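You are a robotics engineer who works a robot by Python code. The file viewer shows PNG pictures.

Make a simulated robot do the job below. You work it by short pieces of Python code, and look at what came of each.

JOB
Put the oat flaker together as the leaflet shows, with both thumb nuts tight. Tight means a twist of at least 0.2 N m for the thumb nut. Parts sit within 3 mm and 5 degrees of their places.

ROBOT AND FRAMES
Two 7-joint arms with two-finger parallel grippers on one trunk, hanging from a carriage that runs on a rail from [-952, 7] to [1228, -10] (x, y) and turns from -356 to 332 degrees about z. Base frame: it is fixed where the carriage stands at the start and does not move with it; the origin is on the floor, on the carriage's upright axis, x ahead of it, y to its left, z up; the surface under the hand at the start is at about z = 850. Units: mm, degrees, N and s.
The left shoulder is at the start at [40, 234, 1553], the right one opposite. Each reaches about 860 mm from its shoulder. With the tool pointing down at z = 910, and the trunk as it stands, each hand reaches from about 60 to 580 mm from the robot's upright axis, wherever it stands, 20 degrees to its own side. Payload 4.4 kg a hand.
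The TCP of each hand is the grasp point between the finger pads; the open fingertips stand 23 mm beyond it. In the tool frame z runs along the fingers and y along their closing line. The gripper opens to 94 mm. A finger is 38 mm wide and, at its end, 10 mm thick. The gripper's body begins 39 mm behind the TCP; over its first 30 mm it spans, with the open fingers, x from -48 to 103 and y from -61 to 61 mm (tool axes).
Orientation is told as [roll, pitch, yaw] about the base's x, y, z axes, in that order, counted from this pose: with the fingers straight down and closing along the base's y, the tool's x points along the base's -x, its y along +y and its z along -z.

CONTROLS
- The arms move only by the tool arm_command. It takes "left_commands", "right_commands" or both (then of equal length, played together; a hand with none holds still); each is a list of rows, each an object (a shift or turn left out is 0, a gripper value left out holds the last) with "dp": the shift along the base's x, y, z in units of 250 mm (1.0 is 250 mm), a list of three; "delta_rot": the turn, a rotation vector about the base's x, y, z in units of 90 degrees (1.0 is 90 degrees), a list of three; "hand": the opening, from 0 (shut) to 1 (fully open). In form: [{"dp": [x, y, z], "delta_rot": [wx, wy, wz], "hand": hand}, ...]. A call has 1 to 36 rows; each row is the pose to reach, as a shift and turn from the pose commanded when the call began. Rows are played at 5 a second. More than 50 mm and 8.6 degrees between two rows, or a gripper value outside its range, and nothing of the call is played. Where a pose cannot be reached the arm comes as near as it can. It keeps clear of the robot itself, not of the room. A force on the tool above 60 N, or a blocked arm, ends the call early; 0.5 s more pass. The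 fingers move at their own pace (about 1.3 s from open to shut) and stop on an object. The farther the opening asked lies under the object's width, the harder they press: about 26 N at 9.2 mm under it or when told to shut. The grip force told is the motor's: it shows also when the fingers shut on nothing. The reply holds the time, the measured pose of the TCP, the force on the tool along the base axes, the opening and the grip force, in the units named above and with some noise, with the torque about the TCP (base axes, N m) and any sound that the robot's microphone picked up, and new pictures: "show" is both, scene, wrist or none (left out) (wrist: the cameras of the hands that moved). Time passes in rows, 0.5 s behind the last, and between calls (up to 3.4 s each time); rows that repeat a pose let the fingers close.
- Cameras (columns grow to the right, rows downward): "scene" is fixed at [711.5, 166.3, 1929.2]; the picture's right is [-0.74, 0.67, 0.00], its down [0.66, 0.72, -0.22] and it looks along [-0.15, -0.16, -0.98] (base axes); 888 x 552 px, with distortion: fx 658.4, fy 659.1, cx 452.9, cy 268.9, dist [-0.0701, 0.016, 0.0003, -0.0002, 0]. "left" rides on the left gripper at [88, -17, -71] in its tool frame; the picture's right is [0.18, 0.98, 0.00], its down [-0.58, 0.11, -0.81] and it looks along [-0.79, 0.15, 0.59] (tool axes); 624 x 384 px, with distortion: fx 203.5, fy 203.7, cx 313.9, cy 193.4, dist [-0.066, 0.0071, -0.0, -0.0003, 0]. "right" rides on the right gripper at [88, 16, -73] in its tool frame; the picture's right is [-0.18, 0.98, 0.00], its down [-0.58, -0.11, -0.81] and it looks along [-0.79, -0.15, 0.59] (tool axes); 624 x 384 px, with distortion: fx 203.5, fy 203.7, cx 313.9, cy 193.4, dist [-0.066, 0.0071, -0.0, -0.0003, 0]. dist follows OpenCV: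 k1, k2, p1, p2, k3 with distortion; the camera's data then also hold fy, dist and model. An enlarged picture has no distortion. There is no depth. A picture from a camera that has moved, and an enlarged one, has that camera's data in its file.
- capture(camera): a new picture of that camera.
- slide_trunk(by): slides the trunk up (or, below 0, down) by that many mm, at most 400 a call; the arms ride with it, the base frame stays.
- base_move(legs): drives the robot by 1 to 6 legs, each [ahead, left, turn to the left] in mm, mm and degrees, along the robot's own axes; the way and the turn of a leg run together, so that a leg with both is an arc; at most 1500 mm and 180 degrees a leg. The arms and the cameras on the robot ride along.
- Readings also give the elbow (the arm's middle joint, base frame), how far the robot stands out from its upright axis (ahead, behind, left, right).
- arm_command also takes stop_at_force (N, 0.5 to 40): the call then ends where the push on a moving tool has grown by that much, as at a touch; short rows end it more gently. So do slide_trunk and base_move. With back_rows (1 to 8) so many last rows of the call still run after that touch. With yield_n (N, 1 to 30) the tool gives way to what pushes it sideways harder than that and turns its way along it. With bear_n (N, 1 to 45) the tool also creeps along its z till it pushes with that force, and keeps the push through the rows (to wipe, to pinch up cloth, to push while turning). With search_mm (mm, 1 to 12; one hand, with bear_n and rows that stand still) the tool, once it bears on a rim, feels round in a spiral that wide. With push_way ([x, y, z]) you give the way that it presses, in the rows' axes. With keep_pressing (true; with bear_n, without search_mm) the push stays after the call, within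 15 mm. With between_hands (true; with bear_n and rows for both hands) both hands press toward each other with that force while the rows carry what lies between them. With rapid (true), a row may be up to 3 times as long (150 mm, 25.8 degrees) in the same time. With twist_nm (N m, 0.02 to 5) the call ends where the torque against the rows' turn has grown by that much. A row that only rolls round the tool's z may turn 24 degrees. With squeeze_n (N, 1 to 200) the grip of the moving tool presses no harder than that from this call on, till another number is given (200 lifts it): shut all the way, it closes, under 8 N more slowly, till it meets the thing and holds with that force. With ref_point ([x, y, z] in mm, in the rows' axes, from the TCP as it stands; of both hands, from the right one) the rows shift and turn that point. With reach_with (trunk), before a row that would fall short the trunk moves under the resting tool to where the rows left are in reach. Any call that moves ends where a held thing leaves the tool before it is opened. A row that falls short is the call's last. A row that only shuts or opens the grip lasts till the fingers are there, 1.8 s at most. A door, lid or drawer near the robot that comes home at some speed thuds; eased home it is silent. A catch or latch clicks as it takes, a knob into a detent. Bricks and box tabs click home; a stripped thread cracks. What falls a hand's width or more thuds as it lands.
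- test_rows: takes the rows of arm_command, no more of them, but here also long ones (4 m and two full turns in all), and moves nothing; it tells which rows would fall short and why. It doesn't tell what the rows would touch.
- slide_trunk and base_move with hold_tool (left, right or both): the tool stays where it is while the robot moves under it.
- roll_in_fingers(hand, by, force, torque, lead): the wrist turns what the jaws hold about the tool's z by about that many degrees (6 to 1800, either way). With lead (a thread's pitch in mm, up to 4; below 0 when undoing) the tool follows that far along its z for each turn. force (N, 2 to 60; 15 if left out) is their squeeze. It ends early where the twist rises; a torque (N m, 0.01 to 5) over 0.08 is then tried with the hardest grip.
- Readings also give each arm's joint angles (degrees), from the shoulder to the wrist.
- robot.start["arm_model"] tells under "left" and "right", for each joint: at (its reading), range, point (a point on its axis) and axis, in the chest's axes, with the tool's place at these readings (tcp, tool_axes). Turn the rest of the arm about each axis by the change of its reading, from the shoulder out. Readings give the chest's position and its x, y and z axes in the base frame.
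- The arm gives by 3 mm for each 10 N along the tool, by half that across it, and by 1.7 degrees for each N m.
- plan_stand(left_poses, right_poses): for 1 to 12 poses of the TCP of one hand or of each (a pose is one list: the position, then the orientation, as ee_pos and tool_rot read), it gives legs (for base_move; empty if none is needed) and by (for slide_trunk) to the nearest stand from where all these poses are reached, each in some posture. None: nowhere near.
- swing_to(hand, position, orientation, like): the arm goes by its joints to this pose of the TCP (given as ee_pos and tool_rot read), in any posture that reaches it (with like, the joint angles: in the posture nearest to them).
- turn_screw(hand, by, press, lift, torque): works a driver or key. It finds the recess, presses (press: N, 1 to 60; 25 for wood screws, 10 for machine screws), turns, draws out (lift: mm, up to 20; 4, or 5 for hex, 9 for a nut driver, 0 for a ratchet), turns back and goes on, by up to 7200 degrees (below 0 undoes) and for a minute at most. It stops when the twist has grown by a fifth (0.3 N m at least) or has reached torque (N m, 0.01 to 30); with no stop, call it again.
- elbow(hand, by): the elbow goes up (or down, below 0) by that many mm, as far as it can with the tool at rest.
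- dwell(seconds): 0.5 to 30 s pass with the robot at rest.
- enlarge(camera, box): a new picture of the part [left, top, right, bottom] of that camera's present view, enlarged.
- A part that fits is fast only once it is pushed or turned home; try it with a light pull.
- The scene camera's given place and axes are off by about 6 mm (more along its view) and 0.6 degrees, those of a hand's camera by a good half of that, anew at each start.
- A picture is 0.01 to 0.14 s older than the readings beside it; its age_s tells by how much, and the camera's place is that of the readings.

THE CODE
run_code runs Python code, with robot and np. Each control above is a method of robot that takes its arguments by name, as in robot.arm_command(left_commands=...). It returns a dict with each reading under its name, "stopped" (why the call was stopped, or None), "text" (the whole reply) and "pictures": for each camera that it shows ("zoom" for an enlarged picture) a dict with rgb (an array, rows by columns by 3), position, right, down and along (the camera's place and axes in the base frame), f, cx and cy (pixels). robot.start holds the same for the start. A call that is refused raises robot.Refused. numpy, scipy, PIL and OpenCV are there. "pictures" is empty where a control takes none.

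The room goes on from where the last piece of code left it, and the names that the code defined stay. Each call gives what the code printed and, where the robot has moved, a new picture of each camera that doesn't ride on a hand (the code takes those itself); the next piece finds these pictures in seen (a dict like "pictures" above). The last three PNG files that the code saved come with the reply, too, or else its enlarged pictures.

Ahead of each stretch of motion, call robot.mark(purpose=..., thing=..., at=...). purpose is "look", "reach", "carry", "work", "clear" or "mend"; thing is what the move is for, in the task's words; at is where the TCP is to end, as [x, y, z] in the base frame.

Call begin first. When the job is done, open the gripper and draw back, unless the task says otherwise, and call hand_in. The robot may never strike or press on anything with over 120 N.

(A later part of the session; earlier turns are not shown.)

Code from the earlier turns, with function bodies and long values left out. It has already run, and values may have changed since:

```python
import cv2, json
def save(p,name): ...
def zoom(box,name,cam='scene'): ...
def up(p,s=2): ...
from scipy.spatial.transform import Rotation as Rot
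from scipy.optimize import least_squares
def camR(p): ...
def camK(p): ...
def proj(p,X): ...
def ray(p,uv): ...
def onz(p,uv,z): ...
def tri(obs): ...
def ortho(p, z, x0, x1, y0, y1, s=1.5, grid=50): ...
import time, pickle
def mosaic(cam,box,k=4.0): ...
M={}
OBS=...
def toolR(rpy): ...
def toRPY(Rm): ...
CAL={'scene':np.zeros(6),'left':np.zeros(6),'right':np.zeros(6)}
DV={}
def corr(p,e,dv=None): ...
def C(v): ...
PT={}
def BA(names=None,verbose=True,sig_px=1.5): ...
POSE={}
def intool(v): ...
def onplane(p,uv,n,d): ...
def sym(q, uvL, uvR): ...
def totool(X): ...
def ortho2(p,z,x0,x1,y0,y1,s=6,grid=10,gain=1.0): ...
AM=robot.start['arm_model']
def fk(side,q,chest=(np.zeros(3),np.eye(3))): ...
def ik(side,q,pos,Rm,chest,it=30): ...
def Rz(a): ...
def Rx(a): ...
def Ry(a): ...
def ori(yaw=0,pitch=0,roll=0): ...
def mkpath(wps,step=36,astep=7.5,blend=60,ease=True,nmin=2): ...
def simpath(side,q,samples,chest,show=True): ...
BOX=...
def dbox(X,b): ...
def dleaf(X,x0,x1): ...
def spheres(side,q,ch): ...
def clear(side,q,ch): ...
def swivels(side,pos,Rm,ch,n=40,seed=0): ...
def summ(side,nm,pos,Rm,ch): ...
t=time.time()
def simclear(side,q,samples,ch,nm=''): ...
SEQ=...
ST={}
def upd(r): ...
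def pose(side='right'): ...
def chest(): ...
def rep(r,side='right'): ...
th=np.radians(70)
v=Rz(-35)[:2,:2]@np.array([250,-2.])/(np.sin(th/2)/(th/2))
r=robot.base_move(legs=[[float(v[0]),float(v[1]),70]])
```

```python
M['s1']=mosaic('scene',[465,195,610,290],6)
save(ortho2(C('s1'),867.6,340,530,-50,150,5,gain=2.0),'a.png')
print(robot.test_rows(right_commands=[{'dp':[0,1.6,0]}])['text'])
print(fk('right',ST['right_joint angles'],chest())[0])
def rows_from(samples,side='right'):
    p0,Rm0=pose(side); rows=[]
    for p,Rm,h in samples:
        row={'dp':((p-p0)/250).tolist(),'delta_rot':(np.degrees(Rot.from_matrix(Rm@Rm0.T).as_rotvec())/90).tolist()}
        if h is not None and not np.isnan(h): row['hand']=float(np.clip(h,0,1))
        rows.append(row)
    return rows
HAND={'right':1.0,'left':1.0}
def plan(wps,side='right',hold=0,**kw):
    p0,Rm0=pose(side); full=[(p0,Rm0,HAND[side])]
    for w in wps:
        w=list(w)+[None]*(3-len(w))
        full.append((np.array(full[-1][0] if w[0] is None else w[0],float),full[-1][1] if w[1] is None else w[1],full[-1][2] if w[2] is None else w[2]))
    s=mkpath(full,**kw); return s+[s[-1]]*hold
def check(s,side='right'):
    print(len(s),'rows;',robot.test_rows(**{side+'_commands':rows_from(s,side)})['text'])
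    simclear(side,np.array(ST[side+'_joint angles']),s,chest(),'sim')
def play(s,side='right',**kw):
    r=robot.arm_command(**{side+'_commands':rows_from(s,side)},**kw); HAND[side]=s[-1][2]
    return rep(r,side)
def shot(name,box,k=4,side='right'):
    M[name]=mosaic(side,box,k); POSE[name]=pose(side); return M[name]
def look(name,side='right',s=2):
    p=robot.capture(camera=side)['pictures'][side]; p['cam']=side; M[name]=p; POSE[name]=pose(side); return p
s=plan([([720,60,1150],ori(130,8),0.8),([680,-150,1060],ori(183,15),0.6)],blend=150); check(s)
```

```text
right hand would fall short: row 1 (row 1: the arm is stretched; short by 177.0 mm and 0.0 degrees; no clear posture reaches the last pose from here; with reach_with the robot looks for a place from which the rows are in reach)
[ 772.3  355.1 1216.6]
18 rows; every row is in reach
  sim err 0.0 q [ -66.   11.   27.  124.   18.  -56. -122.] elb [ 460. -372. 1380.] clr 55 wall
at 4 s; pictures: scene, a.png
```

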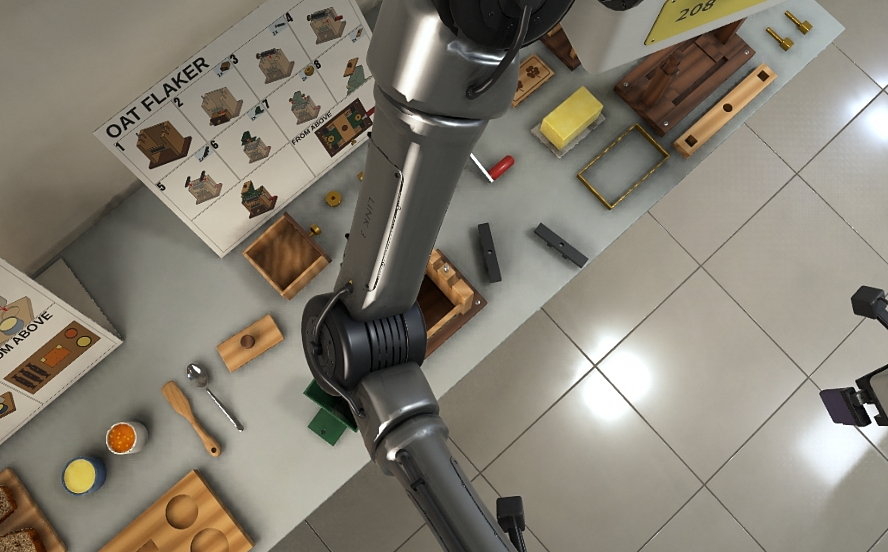

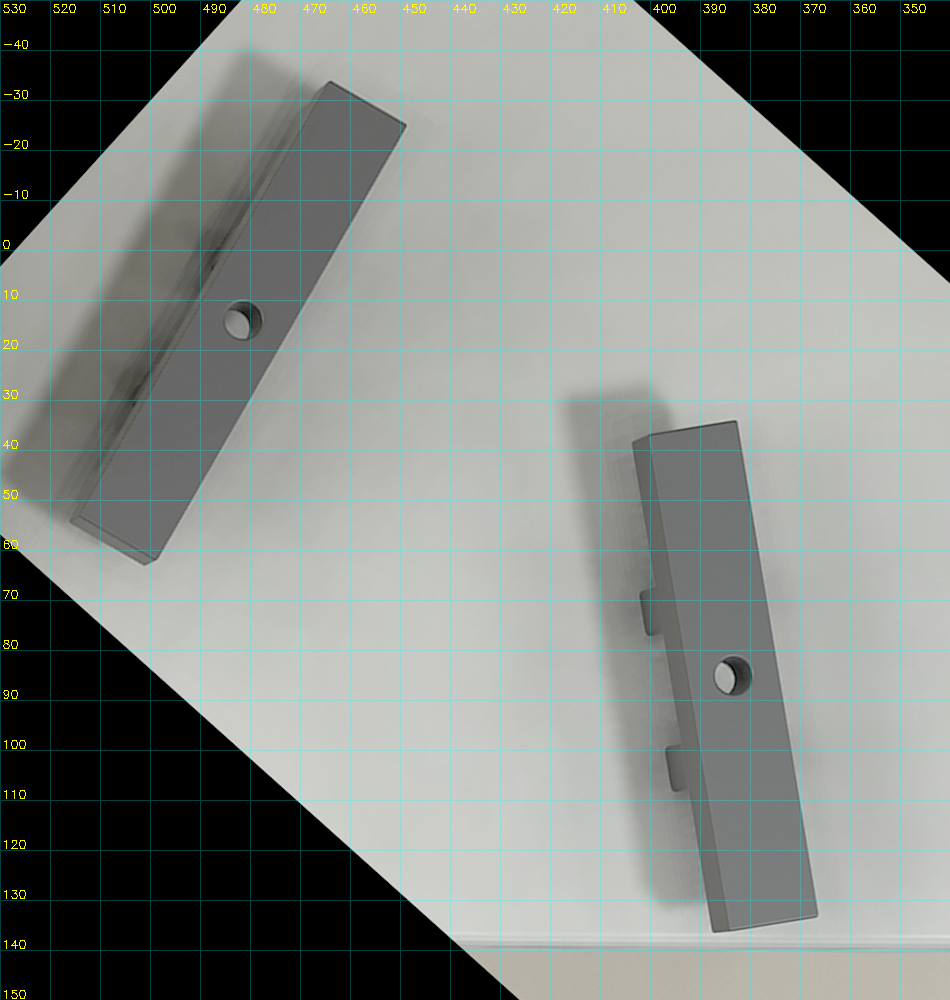

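```python
s=plan([([785,70,1130],ori(130,6),0.8),([715,-160,1020],ori(183,12),0.6)],blend=150); check(s)
play(s)
p=look('ra'); save(up(p),'a.png')
```

```text
18 rows; every row is in reach
  sim err 0.0 q [ -66.   25.   20.  113.   22.  -48. -112.] elb [ 550. -372. 1391.] clr 56 wall
t 7.7 stop None | pos [715.9, -158.5, 1021.0] rot [0.1, 12.1, -176.9] F [0.2, -0.2, -0.6] T [0.01, -0.01, 0.06] w 57.1 gf 0.1
   q [-56.1, 77.6, -34.7, 113.8, -11.5, -41.6, -22.5] elbow [808.8, -220.0, 1476.5] chest [250.9, -2.3, 1552.0]
   > right joints allow a turn about the tool's z of: [200.0, -160.0]
at 8 s; pictures: scene, a.png
```

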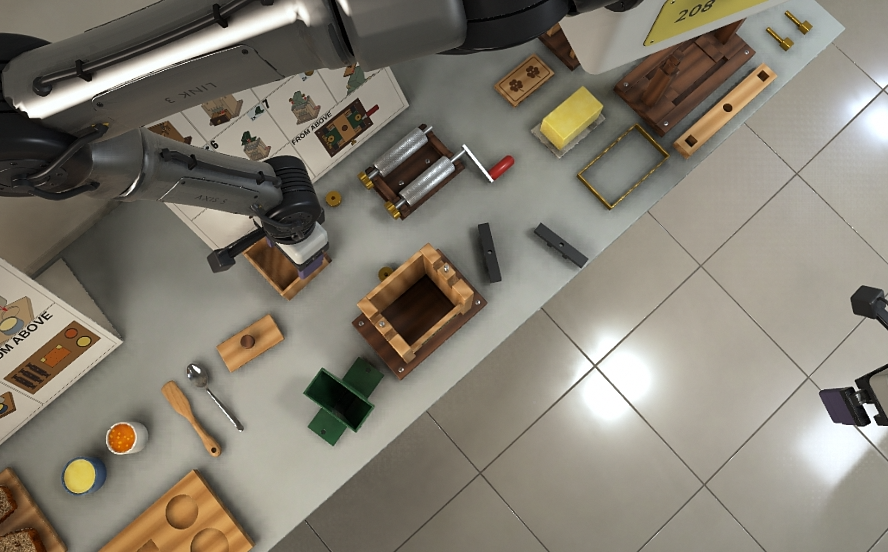

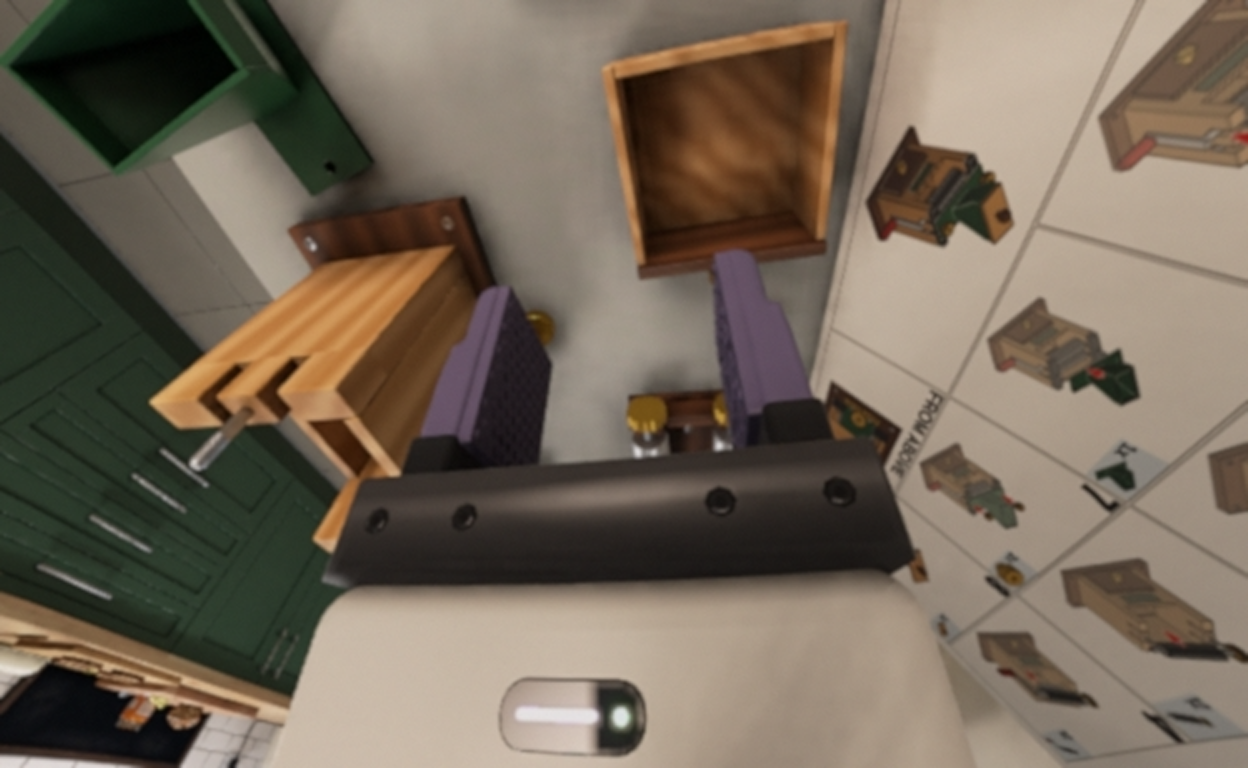

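```python
p=shot('r1',[0,0,450,270],3.5); print(p['rgb'].shape)
def mark_pts(v,names=None,pts=None,gain=1.0):
    im=M[v]['rgb'].copy(); q=C(v)
    if gain!=1: im=(255*(im/255.)**(1/gain)).astype(np.uint8)
    items=dict(pts) if pts else {k:PT[k] for k in (names or PT)}
    for k,X in items.items():
        if (np.array(X)-q['position'])@q['along']<5: continue
        u=proj(q,X)[0]
        if 0<=u[0]<im.shape[1] and 0<=u[1]<im.shape[0]:
            cv2.circle(im,(int(round(u[0])),int(round(u[1]))),2,(0,255,255),-1); cv2.putText(im,k,(int(u[0])+6,int(u[1])-6),0,0.4,(0,255,255),1)
    return im
save(mark_pts('r1'),'a.png')
```

```text
(1126, 1845, 3)
at 8 s; pictures: a.png
```

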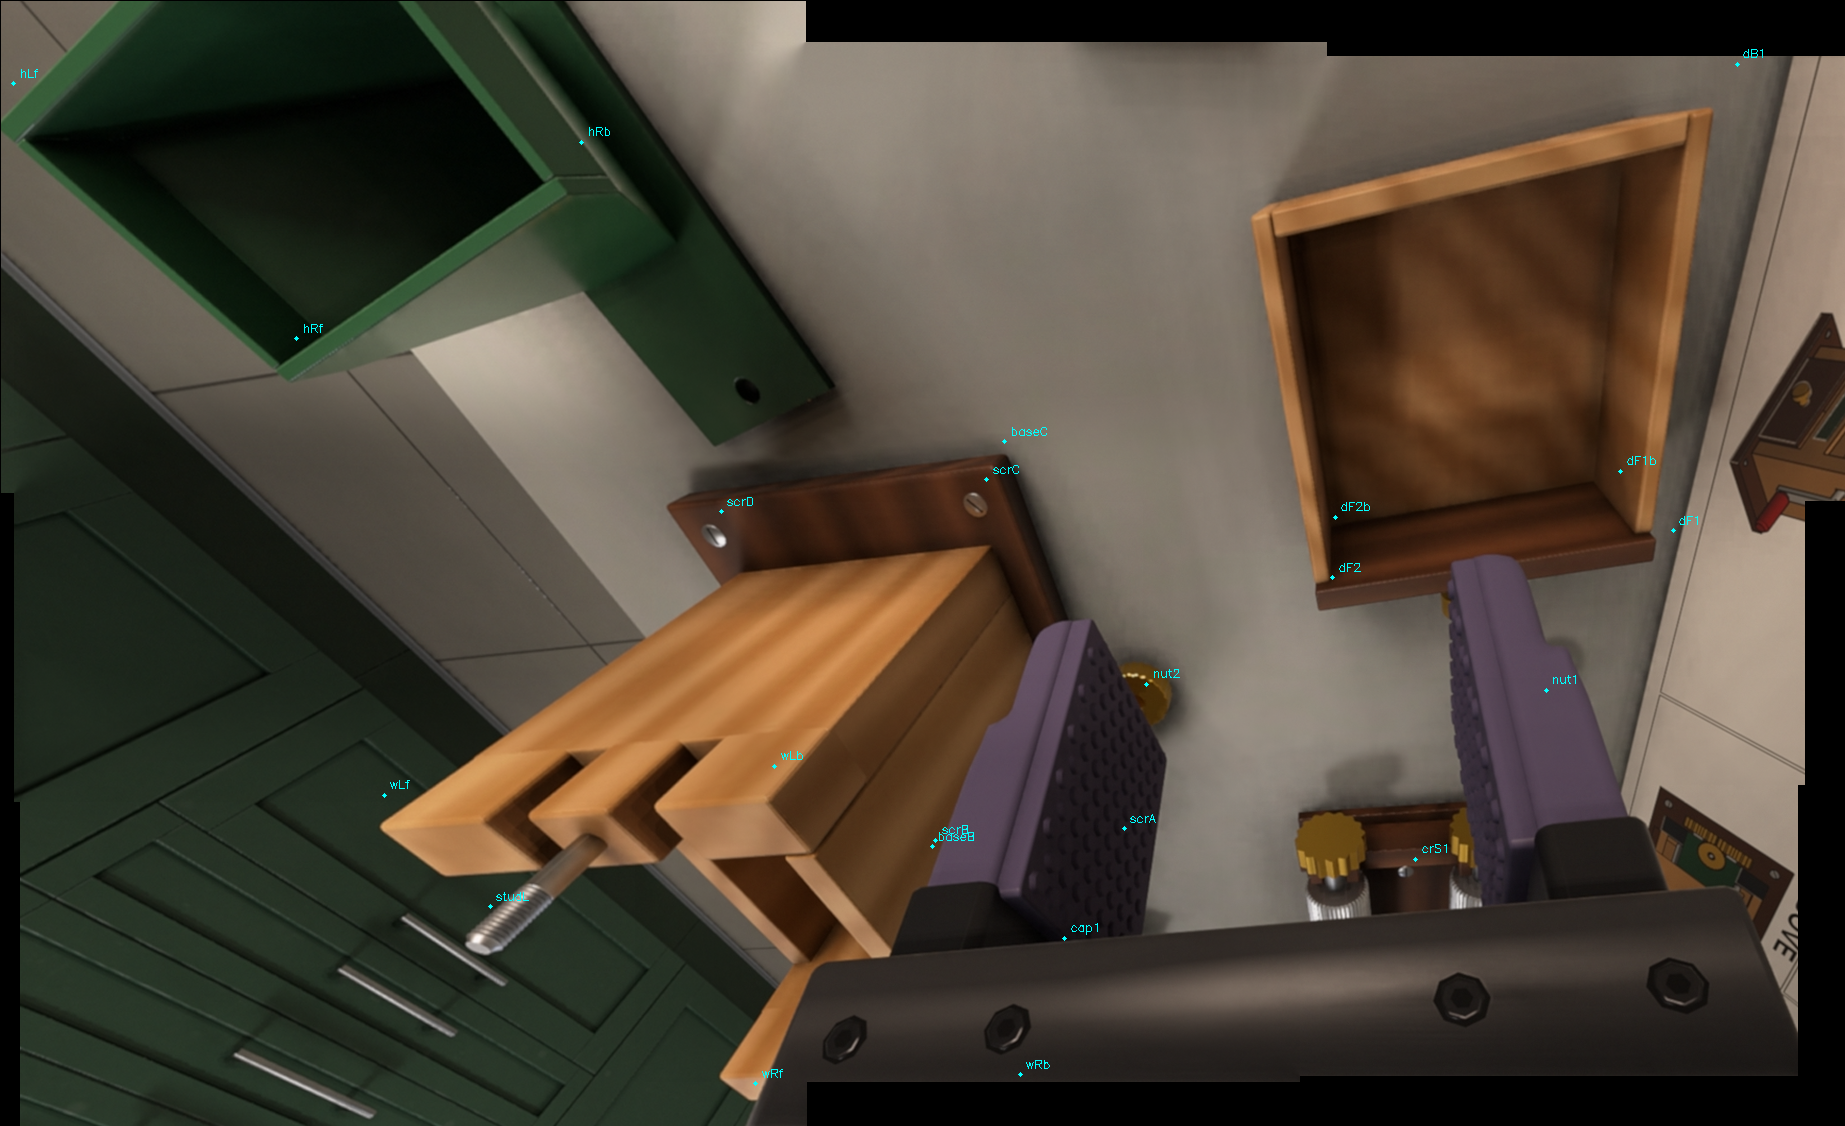

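```python
def add(v,d):
    for k,uv in d.items(): OBS.setdefault(k,{})[v]=tuple(uv)
add('r1',dict(scrC=(975,504),scrD=(714,535),studL=(481,946),wLb=(768,799),wLf=(380,826),hRb=(567,190),hRf=(288,381),hLf=(0,132),dB1=(1712,109),dF1=(1654,560),dF2=(1319,610),crS1=(1405,872)))
s=BA(); print({k:np.round(v,2).tolist() for k,v in DV.items()}, s.cost)
for v in('r0','r1'):
    t,Rm=POSE[v]; print(v,Rm.T@(M[v]['position']-t),np.round(camR(M[v])@Rm,3).tolist())
```

```text
scene [4.44, -4.24, 3.07, -0.15, 0.2, -0.4] +- [2.55, 2.51, 3.58, 0.13, 0.13, 0.19]
left [-0.67, 2.22, -3.25, -0.01, -0.42, -0.19] +- [1.52, 1.71, 1.85, 0.13, 0.17, 0.16]
right [2.29, -3.19, 1.48, -0.07, -0.12, -0.14] +- [0.99, 1.64, 1.46, 0.1, 0.16, 0.14]
scrA [548.7 -38.9 862.5] sd [0.9 1.  2.4] {'l0': 0.1, 'r0': 0.2}
scrB [549.2  60.8 862.5] sd [1.2 1.3 2.4] {'s0': 0.8, 'l0': 0.9, 'r0': 0.3}
scrC [714.9 -40.  862.6] sd [1.  1.  2.4] {'s0': 0.8, 'r0': 0.4, 'r1': 0.6}
scrD [715.4  59.9 862.5] sd [1.3 1.3 2.5] {'s0': 0.6, 'l0': 1.2, 'r1': 0.6}
studR [ 572.4   10.7 1026.2] sd [1.  1.1 2.1] {'s0': 1.7, 'l0': 0.5, 'r0': 0.9}
studL [ 691.9   10.4 1026.9] sd [1.1 1.1 2.1] {'s0': 0.7, 'l0': 1.0, 'r0': 0.8, 'r1': 1.0}
nut1 [ 612.  -234.4  865.6] sd [0.6 0.6 2.5] {'s0': 0.6, 'l0': 0.3, 'r0': 0.9}
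nut2 [631.3 -74.  865.6] sd [0.9 1.  2.5] {'s0': 0.2, 'r0': 0.2}
crS1 [ 506.2 -181.4  854.3] sd [0.7 0.7 2.5] {'s0': 0.6, 'l0': 0.3, 'r0': 0.7, 'r1': 1.4}
cap1 [479.6  13.4 874. ] sd [1.2 1.3 3. ] {'s0': 0.3, 'l0': 0.2}
wRb [563.8 -38.3 996.8] sd [0.9 0.9 2.2] {'s0': 0.2, 'l0': 1.7, 'r0': 1.6}
wLb [699.8 -38.9 997.2] sd [1.  1.  2.2] {'s0': 0.9, 'r0': 1.6, 'r1': 1.1}
wRf [564.3  60.1 997.7] sd [1.2 1.3 2.2] {'s0': 3.0, 'l0': 2.1}
wLf [700.2  60.6 996.8] sd [1.2 1.3 2.2] {'s0': 1.2, 'l0': 2.5, 'r0': 3.4, 'r1': 1.3}
hRb [802.2 -16.2 923.8] sd [1.2 1.2 2.3] {'s0': 0.3, 'l0': 0.8, 'r0': 1.4, 'r1': 0.3}
hLb [847.1  -5.1 923.9] sd [1.4 1.3 2.5] {'s0': 1.8, 'l0': 0.6, 'r0': 2.2}
hRf [779.8  81.4 923.2] sd [1.4 1.5 2.3] {'s0': 0.1, 'l0': 2.8, 'r0': 2.2, 'r1': 0.9}
hLf [824.8  91.4 924.1] sd [1.5 1.5 2.3] {'s0': 0.7, 'l0': 0.9, 'r0': 0.8, 'r1': 0.3}
dF1 [ 687.9 -255.   901.4] sd [0.6 0.6 2.4] {'s0': 0.7, 'l0': 0.4, 'r0': 0.6, 'r1': 0.3}
dF2 [ 683.7 -155.7  902.7] sd [0.7 0.7 2.4] {'l0': 2.8, 'r0': 2.9, 'r1': 1.0}
dF1b [ 688.3 -254.9  849.7] sd [1.  0.8 2.7] {'l0': 0.2, 'r0': 0.3}
dF2b [ 683.5 -156.2  848.5] sd [1.  0.8 2.7] {'l0': 0.8, 'r0': 1.0}
dB1 [ 784.7 -249.   897.6] sd [0.8 0.7 2.6] {'s0': 1.1, 'l0': 1.0, 'r0': 1.6, 'r1': 0.5}
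baseC [725.3 -50.5 861.4] sd [1.1 1.1 2.6] {'s0': 0.5, 'r0': 0.5}
baseB [537.7  71.7 855.3] sd [1.3 1.4 2.9] {'s0': 0.3, 'l0': 0.3}
{'l0': [-0.01, 0.03, -0.02, -0.0, -0.02, -0.01], 'r0': [0.02, -0.01, 0.0, 0.0, -0.01, -0.0], 'r1': [0.01, -0.04, 0.01, -0.0, 0.0, -0.0]} 28.71300608218842
r0 [ 88.   14.9 -71.7] [[-0.184, 0.983, -0.004], [-0.58, -0.111, -0.807], [-0.793, -0.146, 0.591]]
r1 [ 86.7  13.6 -72.9] [[-0.185, 0.983, -0.002], [-0.581, -0.111, -0.806], [-0.793, -0.148, 0.591]]
at 8 s; pictures: none, as the robot has not moved
```

```python
np.set_printoptions(precision=2,suppress=True)
A=[];B=[]
for i in range(5):
    r=robot.dwell(seconds=0.5); upd(r)
    c=robot.capture(camera='right')['pictures']['right']
    print(r['t'],r['right_ee_pos'],r['right_tool_rot'],r['right_joint angles'],r['chest position'],c['position'],c['along'].round(4).tolist(),r['right_gripper_width'])
print(r['text'])
print(M['r1']['position'],M['r1']['along'].tolist())
```

```text
8.2 [716.0, -158.4, 1021.0] [0.1, 12.1, -177.0] [-56.1, 77.6, -34.6, 113.8, -11.4, -41.6, -22.5] [250.9, -2.4, 1552.0] [ 786.1 -168.3 1110.5] [-0.6581, 0.1128, -0.7444] 57.1
8.7 [716.0, -158.5, 1021.0] [0.2, 12.1, -177.0] [-56.1, 77.6, -34.6, 113.8, -11.4, -41.6, -22.5] [250.9, -2.4, 1552.0] [ 786.1 -168.3 1110.5] [-0.6582, 0.1128, -0.7443] 57.1
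9.2 [716.0, -158.5, 1021.0] [0.2, 12.1, -177.0] [-56.1, 77.6, -34.6, 113.8, -11.4, -41.6, -22.5] [250.9, -2.4, 1552.0] [ 786.1 -168.3 1110.5] [-0.6582, 0.1128, -0.7443] 57.1
9.7 [716.0, -158.5, 1021.0] [0.2, 12.1, -177.0] [-56.1, 77.6, -34.6, 113.8, -11.4, -41.6, -22.5] [250.9, -2.4, 1552.0] [ 786.1 -168.3 1110.5] [-0.6582, 0.1128, -0.7443] 57.1
10.2 [716.0, -158.5, 1021.0] [0.2, 12.1, -177.0] [-56.1, 77.6, -34.6, 113.8, -11.4, -41.6, -22.5] [250.9, -2.4, 1552.0] [ 786.1 -168.3 1110.5] [-0.6582, 0.1128, -0.7443] 57.1
t: 10.2
left_ee_pos: [330.3, 468.6, 1203.9]
left_tool_rot: [-0.1, 0.0, 71.2]
left_contact_force: [0.3, 0.6, 0.3]
left_mean force: [-0.09, 0.01, -0.27]
left_ft_torque: [0.01, 0.02, -0.01]
left_gripper_width: 94.1
left_gripper_force: 0.0
left_joint angles: [52.1, 25.3, -70.6, 101.0, 56.9, -96.9, 67.7]
left_elbow: [5.1, 419.6, 1343.3]
right_ee_pos: [716.0, -158.5, 1021.0]
right_tool_rot: [0.2, 12.1, -177.0]
right_contact_force: [0.2, -0.7, 0.7]
right_mean force: [-0.67, 0.2, 0.07]
right_ft_torque: [0.01, -0.02, 0.02]
right_gripper_width: 57.1
right_gripper_force: 0.0
right_joint angles: [-56.1, 77.6, -34.6, 113.8, -11.4, -41.6, -22.5]
right_elbow: [806.6, -221.3, 1478.1]
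trunk travel left (down, up): [-770.0, 0.0]
robot x, y, heading: [251.9, -4.7, 71.2]
stands out: [521.0, 94.0, 441.0, 672.0]
chest position: [250.9, -2.4, 1552.0]
chest axes: [[0.322, 0.9467, 0.0], [-0.9467, 0.322, 0.0], [0.0, 0.0, 1.0]]
[ 786.  -168.2 1110.5] [-0.658, 0.1119, -0.7446]
at 10 s; pictures: scene
```

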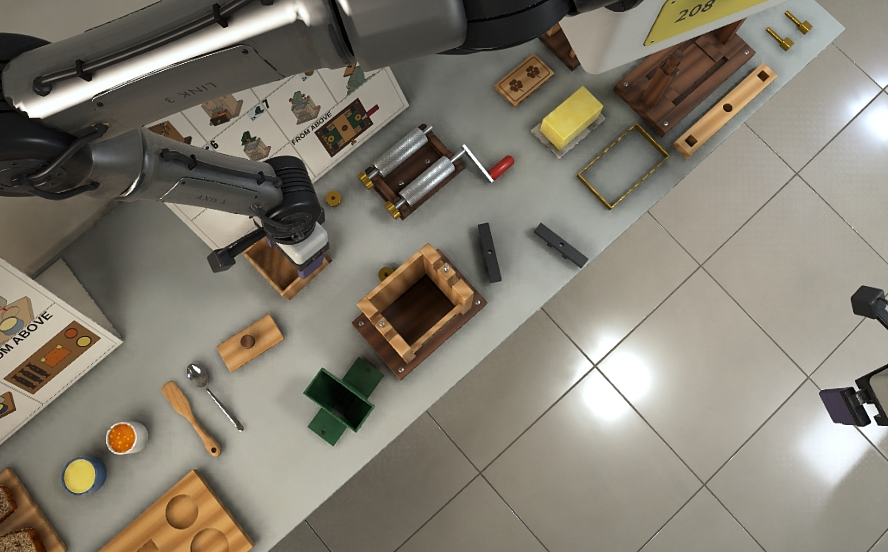

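```python
c=robot.capture(camera='left')['pictures']['left']; t,Rm=pose('left'); print('left mount now',Rm.T@(c['position']-t))
t,Rm=POSE['l0']; print('left mount start',Rm.T@(M['l0']['position']-t))
print('fk',fk('right',ST['right_joint angles'],chest())[0],ST['right_ee_pos'])
q=intool('r1'); print(q['position'])
w=57.1/2
for nm,uv,y in [('L tip near',(1088,621),-w),('L tip far',(1166,757),-w),('L base near',(1019,893),-w),('R tip near',(1453,562),w),('R base near',(1510,873),w)]:
    print(nm,onplane(q,uv,[0,1,0],y))
q=intool('r0w'); print(q['position']); w=47.05
for nm,uv,y in [('L tip near',(192,508),-w),('L tip far',(272,621),-w),('R tip near',(697,429),w),('R tip far',(677,568),w),('R base near',(790,676),w)]:
    print(nm,onplane(q,uv,[0,1,0],y))
# knob
def crop(v,c,half=60,s=5,gain=1.0,pts=None):
    im=M[v]['rgb'] if isinstance(v,str) else v['rgb']; x0,y0=int(c[0])-half,int(c[1])-half
    Mx=np.array([[s,0,-x0*s],[0,s,-y0*s]],float)
    o=cv2.warpAffine(im,Mx,(2*half*s,2*half*s),flags=cv2.INTER_CUBIC)
    if gain!=1: o=(255*(o/255.)**(1/gain)).astype(np.uint8)
    step=10 if half<=60 else 20
    for x in range((x0//step+1)*step,x0+2*half,step):
        cv2.line(o,((x-x0)*s,0),((x-x0)*s,6),(0,255,255),1)
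        if x%(2*step)==0: cv2.putText(o,str(x),((x-x0)*s-10,18),0,0.35,(0,255,255),1)
    for y in range((y0//step+1)*step,y0+2*half,step):
        cv2.line(o,(0,(y-y0)*s),(6,(y-y0)*s),(0,255,255),1)
        if y%(2*step)==0: cv2.putText(o,str(y),(8,(y-y0)*s+4),0,0.35,(0,255,255),1)
    for u in (pts if pts is not None else []):
        cv2.circle(o,(int(round((u[0]-x0)*s)),int(round((u[1]-y0)*s))),1,(0,255,0),-1)
    return o
def circ(c,axis,r,n=48):
    a=np.array(axis,float); a/=np.linalg.norm(a); u=np.cross(a,[0.3,0.5,0.8]); u/=np.linalg.norm(u); v=np.cross(a,u)
    t=np.linspace(0,2*np.pi,n,endpoint=False); return np.array(c)+r*(np.outer(np.cos(t),u)+np.outer(np.sin(t),v))
K,res=tri([(C('s0'),(480,526)),(C('l0'),(506,664)),(C('r0'),(227,527))]); print('knob',K,res)
ax=Rz(2.9)@[1,0,0]
cs=np.vstack([circ(K+3.5*ax,ax,10),circ(K-3*ax,ax,10)])
save(np.hstack([crop(v,proj(C(v),K)[0],50,4,1.3,proj(C(v),cs)) for v in('s0b','l0','r0')]),'a.png')
```

```text
left mount now [ 88.35 -15.83 -70.97]
left mount start [ 90.4 -14.8 -70.3]
fk [ 715.54 -156.86 1021.88] [716.0, -158.5, 1021.0]
[ 86.96  16.   -69.45]
L tip near [ 22.96 -28.55  15.59]
L tip far [-11.94 -28.55  17.23]
L base near [ 22.35 -28.55 -30.47]
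R tip near [ 5.44 28.55 39.56]
R base near [ -0.74  28.55 -20.73]
[ 88.28  17.27 -68.24]
L tip near [ 20.15 -47.05  21.91]
L tip far [-15.72 -47.05  22.31]
R tip near [17.15 47.05 26.12]
R tip far [-18.42  47.05  25.67]
R base near [ 16.36  47.05 -25.44]
knob [ 669.29 -206.18  878.99] [0.2 0.1 0.1]
at 10 s; pictures: a.png
```

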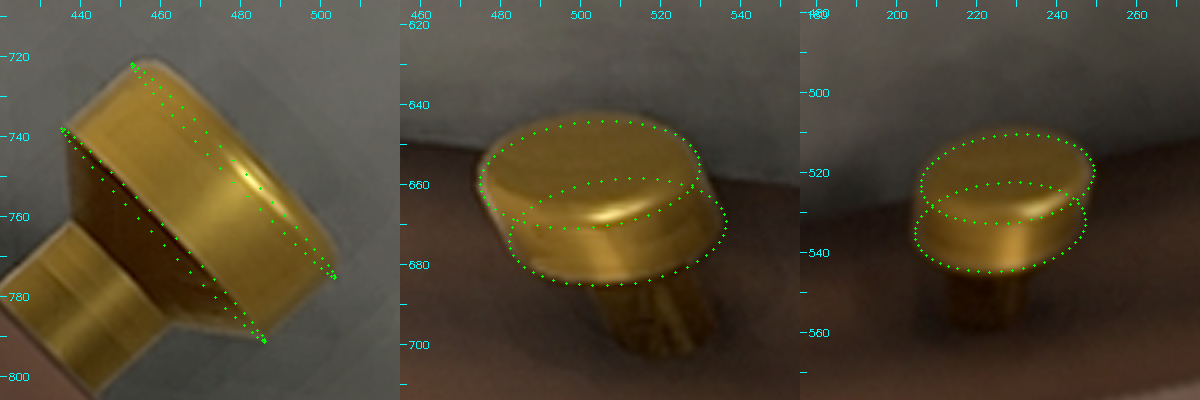

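```python
LOG=[]
MT={'right':np.array([88.,15.5,-72.6]),'left':np.array([88.5,-16.3,-71.])}
MR={'right':(camR(M['r0'])@POSE['r0'][1]+camR(M['r1'])@POSE['r1'][1])/2,'left':camR(M['l0'])@POSE['l0'][1]}
def orth(A): u,s,vt=np.linalg.svd(A); return u@vt
for k in MR: MR[k]=orth(MR[k])
CAMP={}
def readpose(side): return np.array(ST[side+'_ee_pos'],float),toolR(ST[side+'_tool_rot'])
def campose(p,side):
    Rt=orth(camR(p).T@MR[side]); return np.array(p['position'])-Rt@MT[side],Rt
def refresh(side='right'):
    p=robot.capture(camera=side)['pictures'][side]; p['cam']=side; CAMP[side]=p; return p
def pose(side='right'): return campose(CAMP[side],side)
refresh('right'); refresh('left')
def play(s,side='right',**kw):
    r=robot.arm_command(**{side+'_commands':rows_from(s,side)},**kw); HAND[side]=s[-1][2]
    rep(r,side); refresh(side); p,Rm=pose(side); pr,Rr=readpose(side)
    LOG.append(dict(side=side,cam={k:v for k,v in CAMP[side].items() if k!='rgb'},read=(pr,Rr),goal=s[-1][:2],stopped=r['stopped'],F=r[side+'_contact_force']))
    print('   by camera',p,toRPY(Rm),'| off goal',p-s[-1][0],np.degrees(Rot.from_matrix(Rm@s[-1][1].T).as_rotvec()),'| read-cam',pr-p)
    return r
print(pose(),readpose('right')[0])
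Rg=ori(182.8,20); ax=Rz(2.8)@[1,0,0]
G=K-10.5*ax+[0,0,4]
s=plan([(G-Rg[:,2]*90,Rg,0.5),(G-Rg[:,2]*45,Rg,0.48)],step=30,blend=40); check(s)
play(s); p=shot('r2',[170,0,520,250],3.5); save(mark_pts('r2'),'a.png')
```

```text
(array([ 714.57, -156.54, 1021.06]), array([[ 0.98,  0.05,  0.21],
       [ 0.05, -1.  ,  0.01],
       [ 0.21,  0.  , -0.98]])) [ 716.  -158.5 1021. ]
8 rows; every row is in reach
  sim err 0.0 q [-49.  52. -40.  96. -28. -47. -27.] elb [ 699. -292. 1374.] clr 126 leaf
t 12.3 stop None | pos [643.1, -209.3, 925.7] rot [-0.1, 19.7, -177.0] F [0.2, -0.8, 0.2] T [-0.01, 0.02, -0.02] w 46.3 gf 0.0
   q [-46.4, 54.1, -44.8, 96.1, -28.1, -48.0, -23.5] elbow [710.8, -282.6, 1371.3] chest [251.0, -2.4, 1552.0]
   > right joints allow a turn about the tool's z of: [270.0, -200.0]
   by camera [ 642.54 -210.48  924.02] [  -0.16   19.8  -176.98] | off goal [-0.89 -3.04 -1.26] [0.14 0.21 0.27] | read-cam [0.56 1.18 1.68]
at 12 s; pictures: scene, a.png
```

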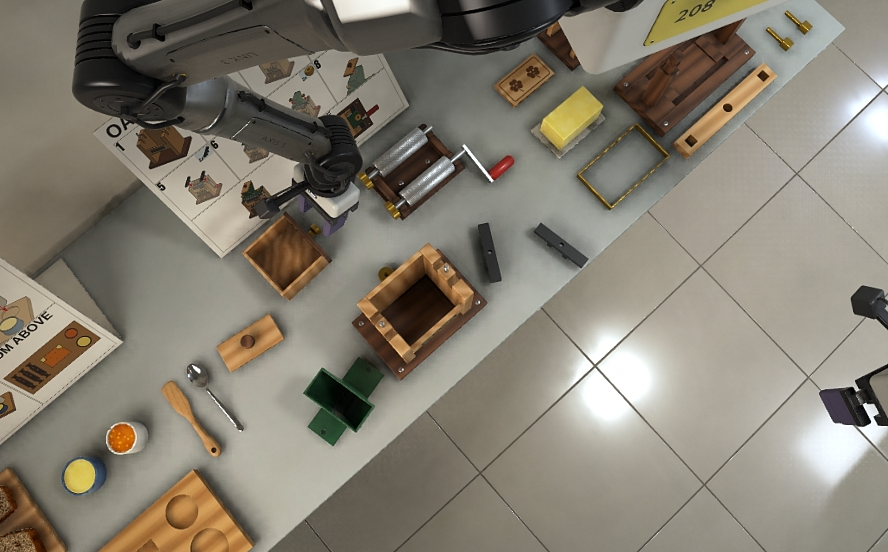

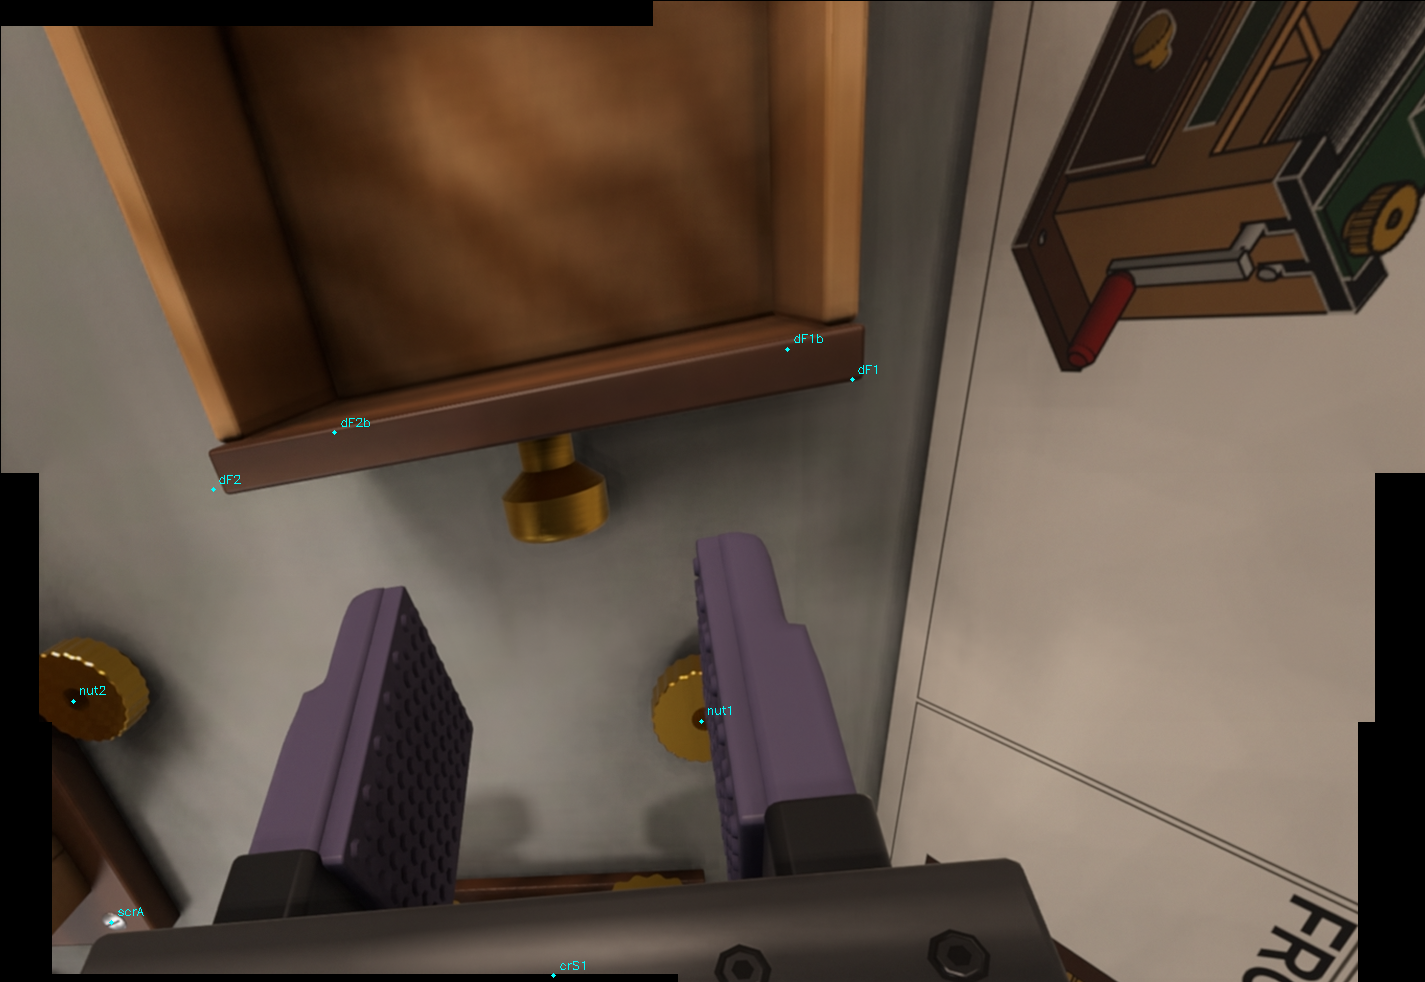

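```python
for v in ('l0','r0'): OBS['dF2'].pop(v,None)
add('r2',dict(dF1=(861,378),dF2=(228,494),nut2=(73,698),nut1=(702,719),scrA=(114,920)))
FO=[('r2',46.3,dict(tnL=(404,587),tfL=(472,725),bnL=(340,862),tnR=(697,541),bnR=(742,823),kL=(235,857),kR=(872,797),sL=(303,693),sR=(805,627))),
    ('r1',57.1,dict(tnL=(1088,621),tfL=(1166,757),bnL=(1019,893),tnR=(1453,562),bnR=(1510,873),sL=(990,724),sR=(1567,649),kL=(915,886),kR=(1638,820))),
    ('r0w',94.1,dict(tnL=(192,508),tfL=(272,621),tnR=(697,429),tfR=(677,568),sL=(98,601),sR=(818,500),kR=(917,649)))]
def toolcam(v,e,side='right'):
    p=dict(M[v] if isinstance(v,str) else v); p['position']=MT[side]; p['right'],p['down'],p['along']=MR[side]; return corr(p,e)
def fres(e,g):
    G_={'tn':(g[0],g[1],g[2]),'tf':(-g[0],g[1],g[2]),'bn':g[3:6],'k':g[6:9],'s':g[9:12]}; r=[]
    for v,w,d in FO:
        q=toolcam(v,e)
        for k,uv in d.items():
            a,b,c=G_[k[:-1]]; sg=-1 if k[-1]=='L' else 1
            r.append(proj(q,[a,sg*(w/2+b),c])[0]-uv)
    return np.concatenate(r)
g0=np.array([18.5,0,23,19,0,-24,22,14,-22,19,13,7.])
def ff(x):
    return np.concatenate([fres(x[:6],x[6:])/1.5,(x[3:6]-CAL['right'][3:])/0.2,[(x[8]-23)/0.5]])
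s=least_squares(ff,np.concatenate([CAL['right'],g0])); print(s.x[:6],s.x[6:],s.cost,np.sqrt(np.diag(np.linalg.inv(s.jac.T@s.jac)))[:6]); print(fres(s.x[:6],s.x[6:]).round(1))
print('cam in tool',toolcam('r2',s.x[:6])['position'])
FE=s.x.copy()
s=BA(verbose=['dF1','dF2','nut1','nut2','scrA','studL','studR']); print({k:np.round(v,2).tolist() for k,v in DV.items()}, s.cost)
print('cam in tool',toolcam('r2',CAL['right'])['position'])
```

```text
[ 4.12 -3.03  2.12 -0.22 -0.59 -0.38] [ 18.02   0.54  23.    16.74   0.93 -27.57  18.51  14.83 -25.68  17.89
  12.86   1.88] 125.52051696191941 [0.36 0.61 0.83 0.19 0.15 0.07]
[ -0.6  -0.5  -0.2   0.5   0.9   4.9   0.1   0.5  -0.7   8.4  -0.8  -1.
  -2.2  -0.5   0.3  -0.    0.3   0.1   3.4  -1.6  -0.5  -0.3   0.4   5.7
  -0.7   2.2   0.1 -17.8  -0.9   1.6  -0.1   0.8  -0.4   1.8   3.6  -0.2
  -0.5  -1.8  -1.2  -2.    1.9  -0.5   1.2   2.7  -0.3  -4.9  -0.3   1.6
  -2.6   0.2]
cam in tool [ 87.32  19.57 -68.91]
scene [5.4, -4.24, 2.18, -0.14, 0.16, -0.48] +- [2.5, 2.38, 3.26, 0.13, 0.13, 0.17]
left [-0.49, 1.99, -3.98, -0.01, -0.36, -0.26] +- [1.37, 1.67, 1.74, 0.13, 0.17, 0.15]
right [1.52, -2.97, 1.38, -0.08, -0.02, -0.19] +- [0.79, 1.36, 1.4, 0.09, 0.14, 0.13]
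scrA [548.28 -38.98 862.18] sd [0.85 0.9  2.02] {'l0': 0.4, 'r0': 0.3, 'r2': 0.6}
studR [ 572.01   10.89 1026.12] sd [0.93 0.93 1.89] {'s0': 1.7, 'l0': 0.4, 'r0': 1.1}
studL [ 691.58   10.73 1026.93] sd [0.96 0.96 1.89] {'s0': 0.7, 'l0': 0.9, 'r0': 0.9, 'r1': 1.2}
nut1 [ 612.04 -234.3   865.49] sd [0.54 0.51 2.04] {'s0': 0.6, 'l0': 0.6, 'r0': 1.1, 'r2': 1.0}
nut2 [631.3  -73.64 865.48] sd [0.79 0.87 2.03] {'s0': 0.8, 'r0': 0.9, 'r2': 0.8}
dF1 [ 687.89 -255.29  901.39] sd [0.56 0.52 2.08] {'s0': 0.6, 'l0': 1.6, 'r0': 0.6, 'r1': 1.3, 'r2': 1.4}
dF2 [ 681.96 -155.38  900.09] sd [0.73 0.79 2.05] {'r1': 0.2, 'r2': 0.1}
{'l0': [-0.01, 0.03, -0.03, -0.0, -0.01, -0.01], 'r0': [0.02, -0.01, 0.01, 0.01, -0.02, -0.0], 'r1': [0.18, -0.07, -0.08, 0.01, 0.03, 0.02], 'r2': [-0.17, 0.04, 0.08, -0.02, -0.01, -0.03]} 28.077867215034537
cam in tool [ 88.35  17.12 -69.4 ]
at 12 s; pictures: none, as the robot has not moved
```

```python
for v,w,d in FO:
    for k in list(d):
        if k[0]=='b': d.pop(k)
def ff(x):
    g=np.concatenate([x[6:9],[19,0,-24],x[9:15]]); e=np.concatenate([x[:3],x[3:6]])
    return np.concatenate([fres(e,g)/1.5,(x[3:6]-CAL['right'][3:])/0.05,[(x[8]-22.7)/0.3]])
s=least_squares(ff,np.concatenate([CAL['right'],g0[:3],g0[6:]]),loss='soft_l1'); print(s.x,s.cost); print((s.fun*1.5).round(1))
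cf=toolcam('r2',s.x[:6])['position']; cb=toolcam('r2',CAL['right'])['position']; print('cam in finger frame',cf,'by BA',cb)
# check the knob in this view
ax=Rz(3.0)@[1,0,0]
def kn(K): return np.vstack([circ(K+3.5*ax,ax,10),circ(K-3*ax,ax,10),circ(K+7.5*ax,ax,5)])
q=C('r2'); 
Kp=tri([(C('s0'),(480,526)),(C('l0'),(506,664)),(C('r0'),(227,527))]); print(Kp)
save(crop('r2',proj(q,Kp[0])[0],80,5,1.3,proj(q,kn(Kp[0]))),'a.png')
print(onz(q,(861,378),901),onz(q,(228,494),901),onz(q,(863,327),901),onz(q,(209,453),901))
print(onz(q,(858,316),897.5),onz(q,(867,20),897.5),onz(q,(222,441),897.5),onz(q,(44,30),897.5))
```

```text
[  2.77  -2.38   1.48  -0.08  -0.04  -0.19  18.05   0.56  22.7   19.67
  14.21 -27.07  18.45  12.63   1.  ] 15.834950905846076
[ 0.5 -0.5 -0.4  0.8  0.7  0.5  0.3  1.3 -1.5 -0.8  1.3  0.1  0.5 -0.6
  4.4 -1.4 -0.7  0.1 -0.4  2.2 -0.4  1.9  0.1 -0.1 -0.4  4.4  4.7 -0.7
 -0.1 -1.6 -1.6 -1.5  1.1 -0.4 -0.3  2.2 -1.2 -4.3 -0.9  0.7 -1.1 -1.
 -0.2 -0.6  0.  -0. ]
cam in finger frame [ 87.7   18.27 -69.81] by BA [ 88.35  17.12 -69.4 ]
(array([ 669.32, -206.2 ,  878.83]), array([0.1, 0.1, 0.1]))
[ 687.77 -255.59  901.  ] [ 682.14 -155.92  901.  ] [ 694.06 -255.24  901.  ] [ 688.5  -155.34  901.  ]
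[ 695.23 -255.33  897.5 ] [ 725.23 -253.51  897.5 ] [ 689.58 -156.23  897.5 ] [ 737.81 -152.75  897.5 ]
at 12 s; pictures: a.png
```

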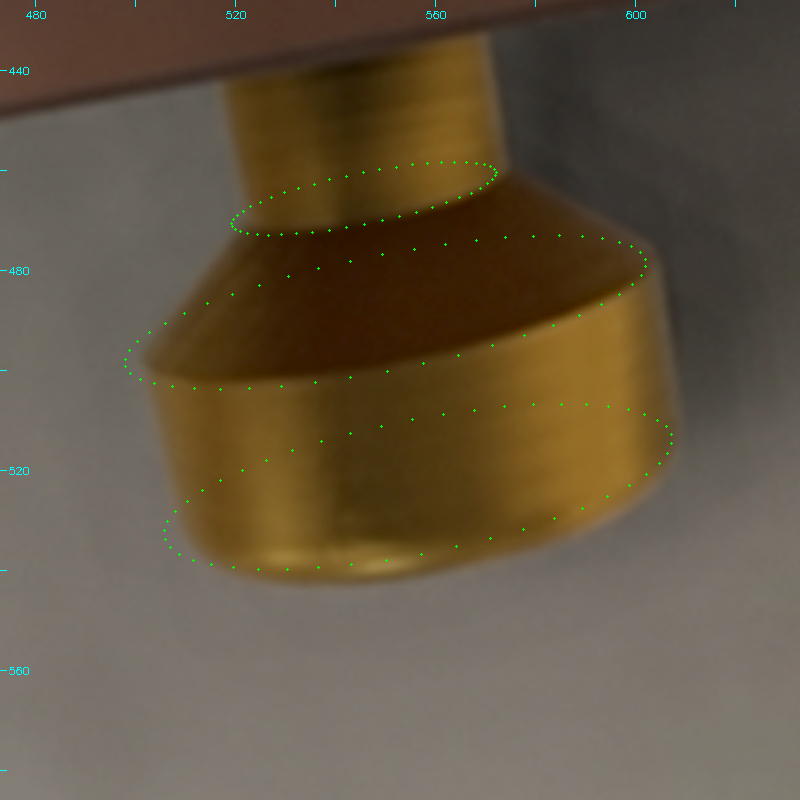

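```python
MT['right']=np.array([87.5,16.4,-73.0])
for v in('r2',): POSE[v]=campose(M[v],'right')
K=np.array([669.2,-206.6,878.8]); DY=3.3
Rg=ori(180+DY,20); ax=Rz(DY)@[1,0,0]
G=K-11*ax+[0,0,4]
s=plan([(G,Rg,0.36)],step=14)
play(s); p=shot('r3',[190,0,500,230],3.5); save(p,'a.png')
```

```text
t 14.3 stop None | pos [657.4, -207.0, 883.2] rot [0.4, 20.1, -176.9] F [-0.5, -0.3, 0.2] T [-0.02, 0.03, -0.02] w 38.4 gf 0.0
   q [-41.2, 49.8, -45.5, 86.0, -27.9, -42.7, -24.8] elbow [694.8, -272.4, 1343.9] chest [250.9, -2.4, 1551.9]
   > right joints allow a turn about the tool's z of: [270.0, -200.0]
   by camera [ 657.64 -207.13  882.  ] [   0.3    20.09 -176.86] | off goal [-0.58  0.1  -0.8 ] [-0.28 -0.11 -0.27] | read-cam [-0.24  0.13  1.2 ]
at 14 s; pictures: scene, a.png
```

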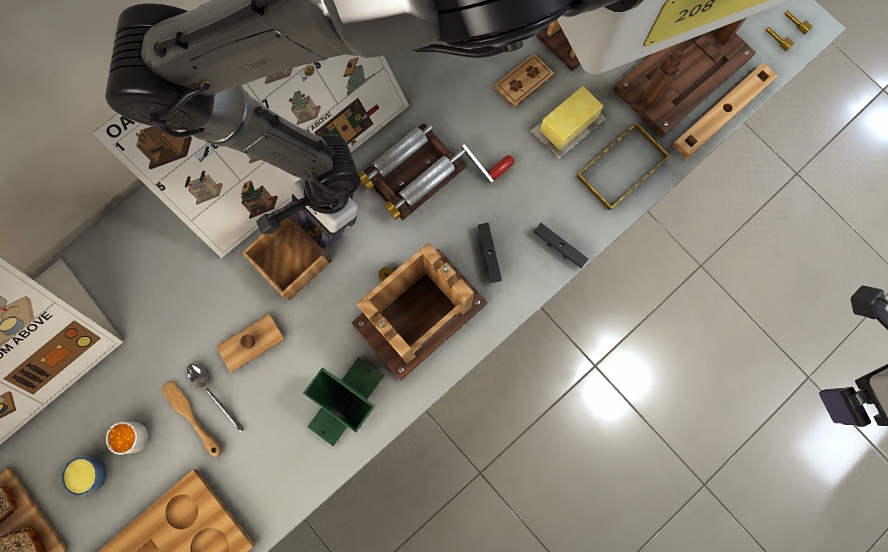

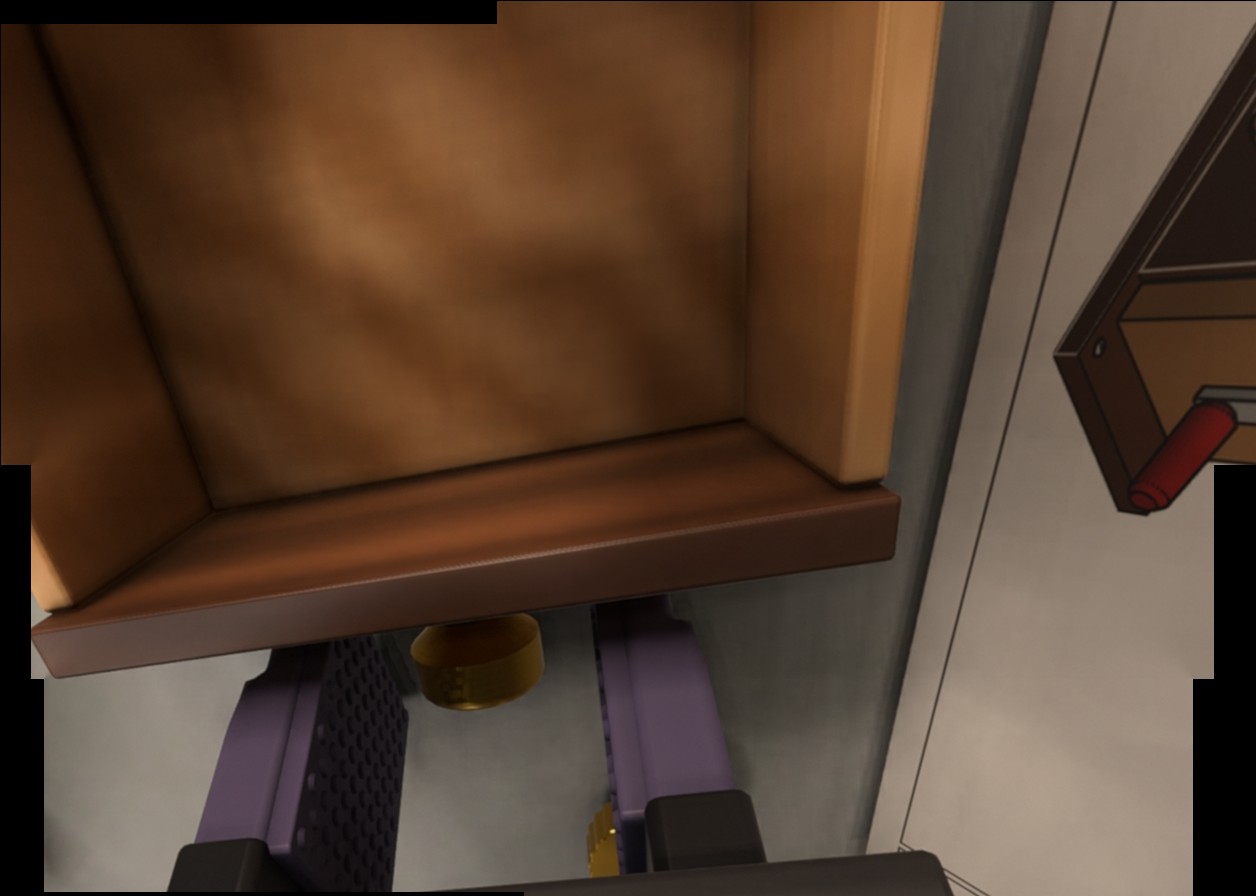

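```python
shot('r3w',[120,0,480,200],3.5)
def grip(h,side='right',n=1,**kw):
    p,Rm=pose(side); return play([(p,Rm,h)]*n,side,**kw)
robot.mark(purpose='carry',thing='drawer',at=[632,95,895])
p0,Rm0=pose()
s=[(p0,Rm0,0.0)]*2; HAND['right']=0.0
s+=plan([(p0+[0,6,45],None,0.0)],step=16)
play(s); p=shot('r4',[120,0,480,200],3.5); save(M['r3w'],'a.png'); save(p,'b.png')
```

```text
t 16.6 stop None | pos [660.5, -200.2, 926.7] rot [0.3, 19.9, -176.9] F [0.2, 1.0, -0.7] T [0.01, 0.02, -0.01] w 18.6 gf 25.9
   q [-45.6, 56.0, -44.4, 96.7, -25.6, -47.6, -24.6] elbow [722.9, -273.9, 1377.8] chest [250.9, -2.3, 1551.9]
   > right joints allow a turn about the tool's z of: [270.0, -190.0]
   by camera [ 660.04 -200.76  927.81] [   0.15   19.93 -176.87] | off goal [2.39 0.37 0.8 ] [0.13 0.17 0.05] | read-cam [ 0.46  0.56 -1.11]
at 17 s; pictures: scene, a.png, b.png
```

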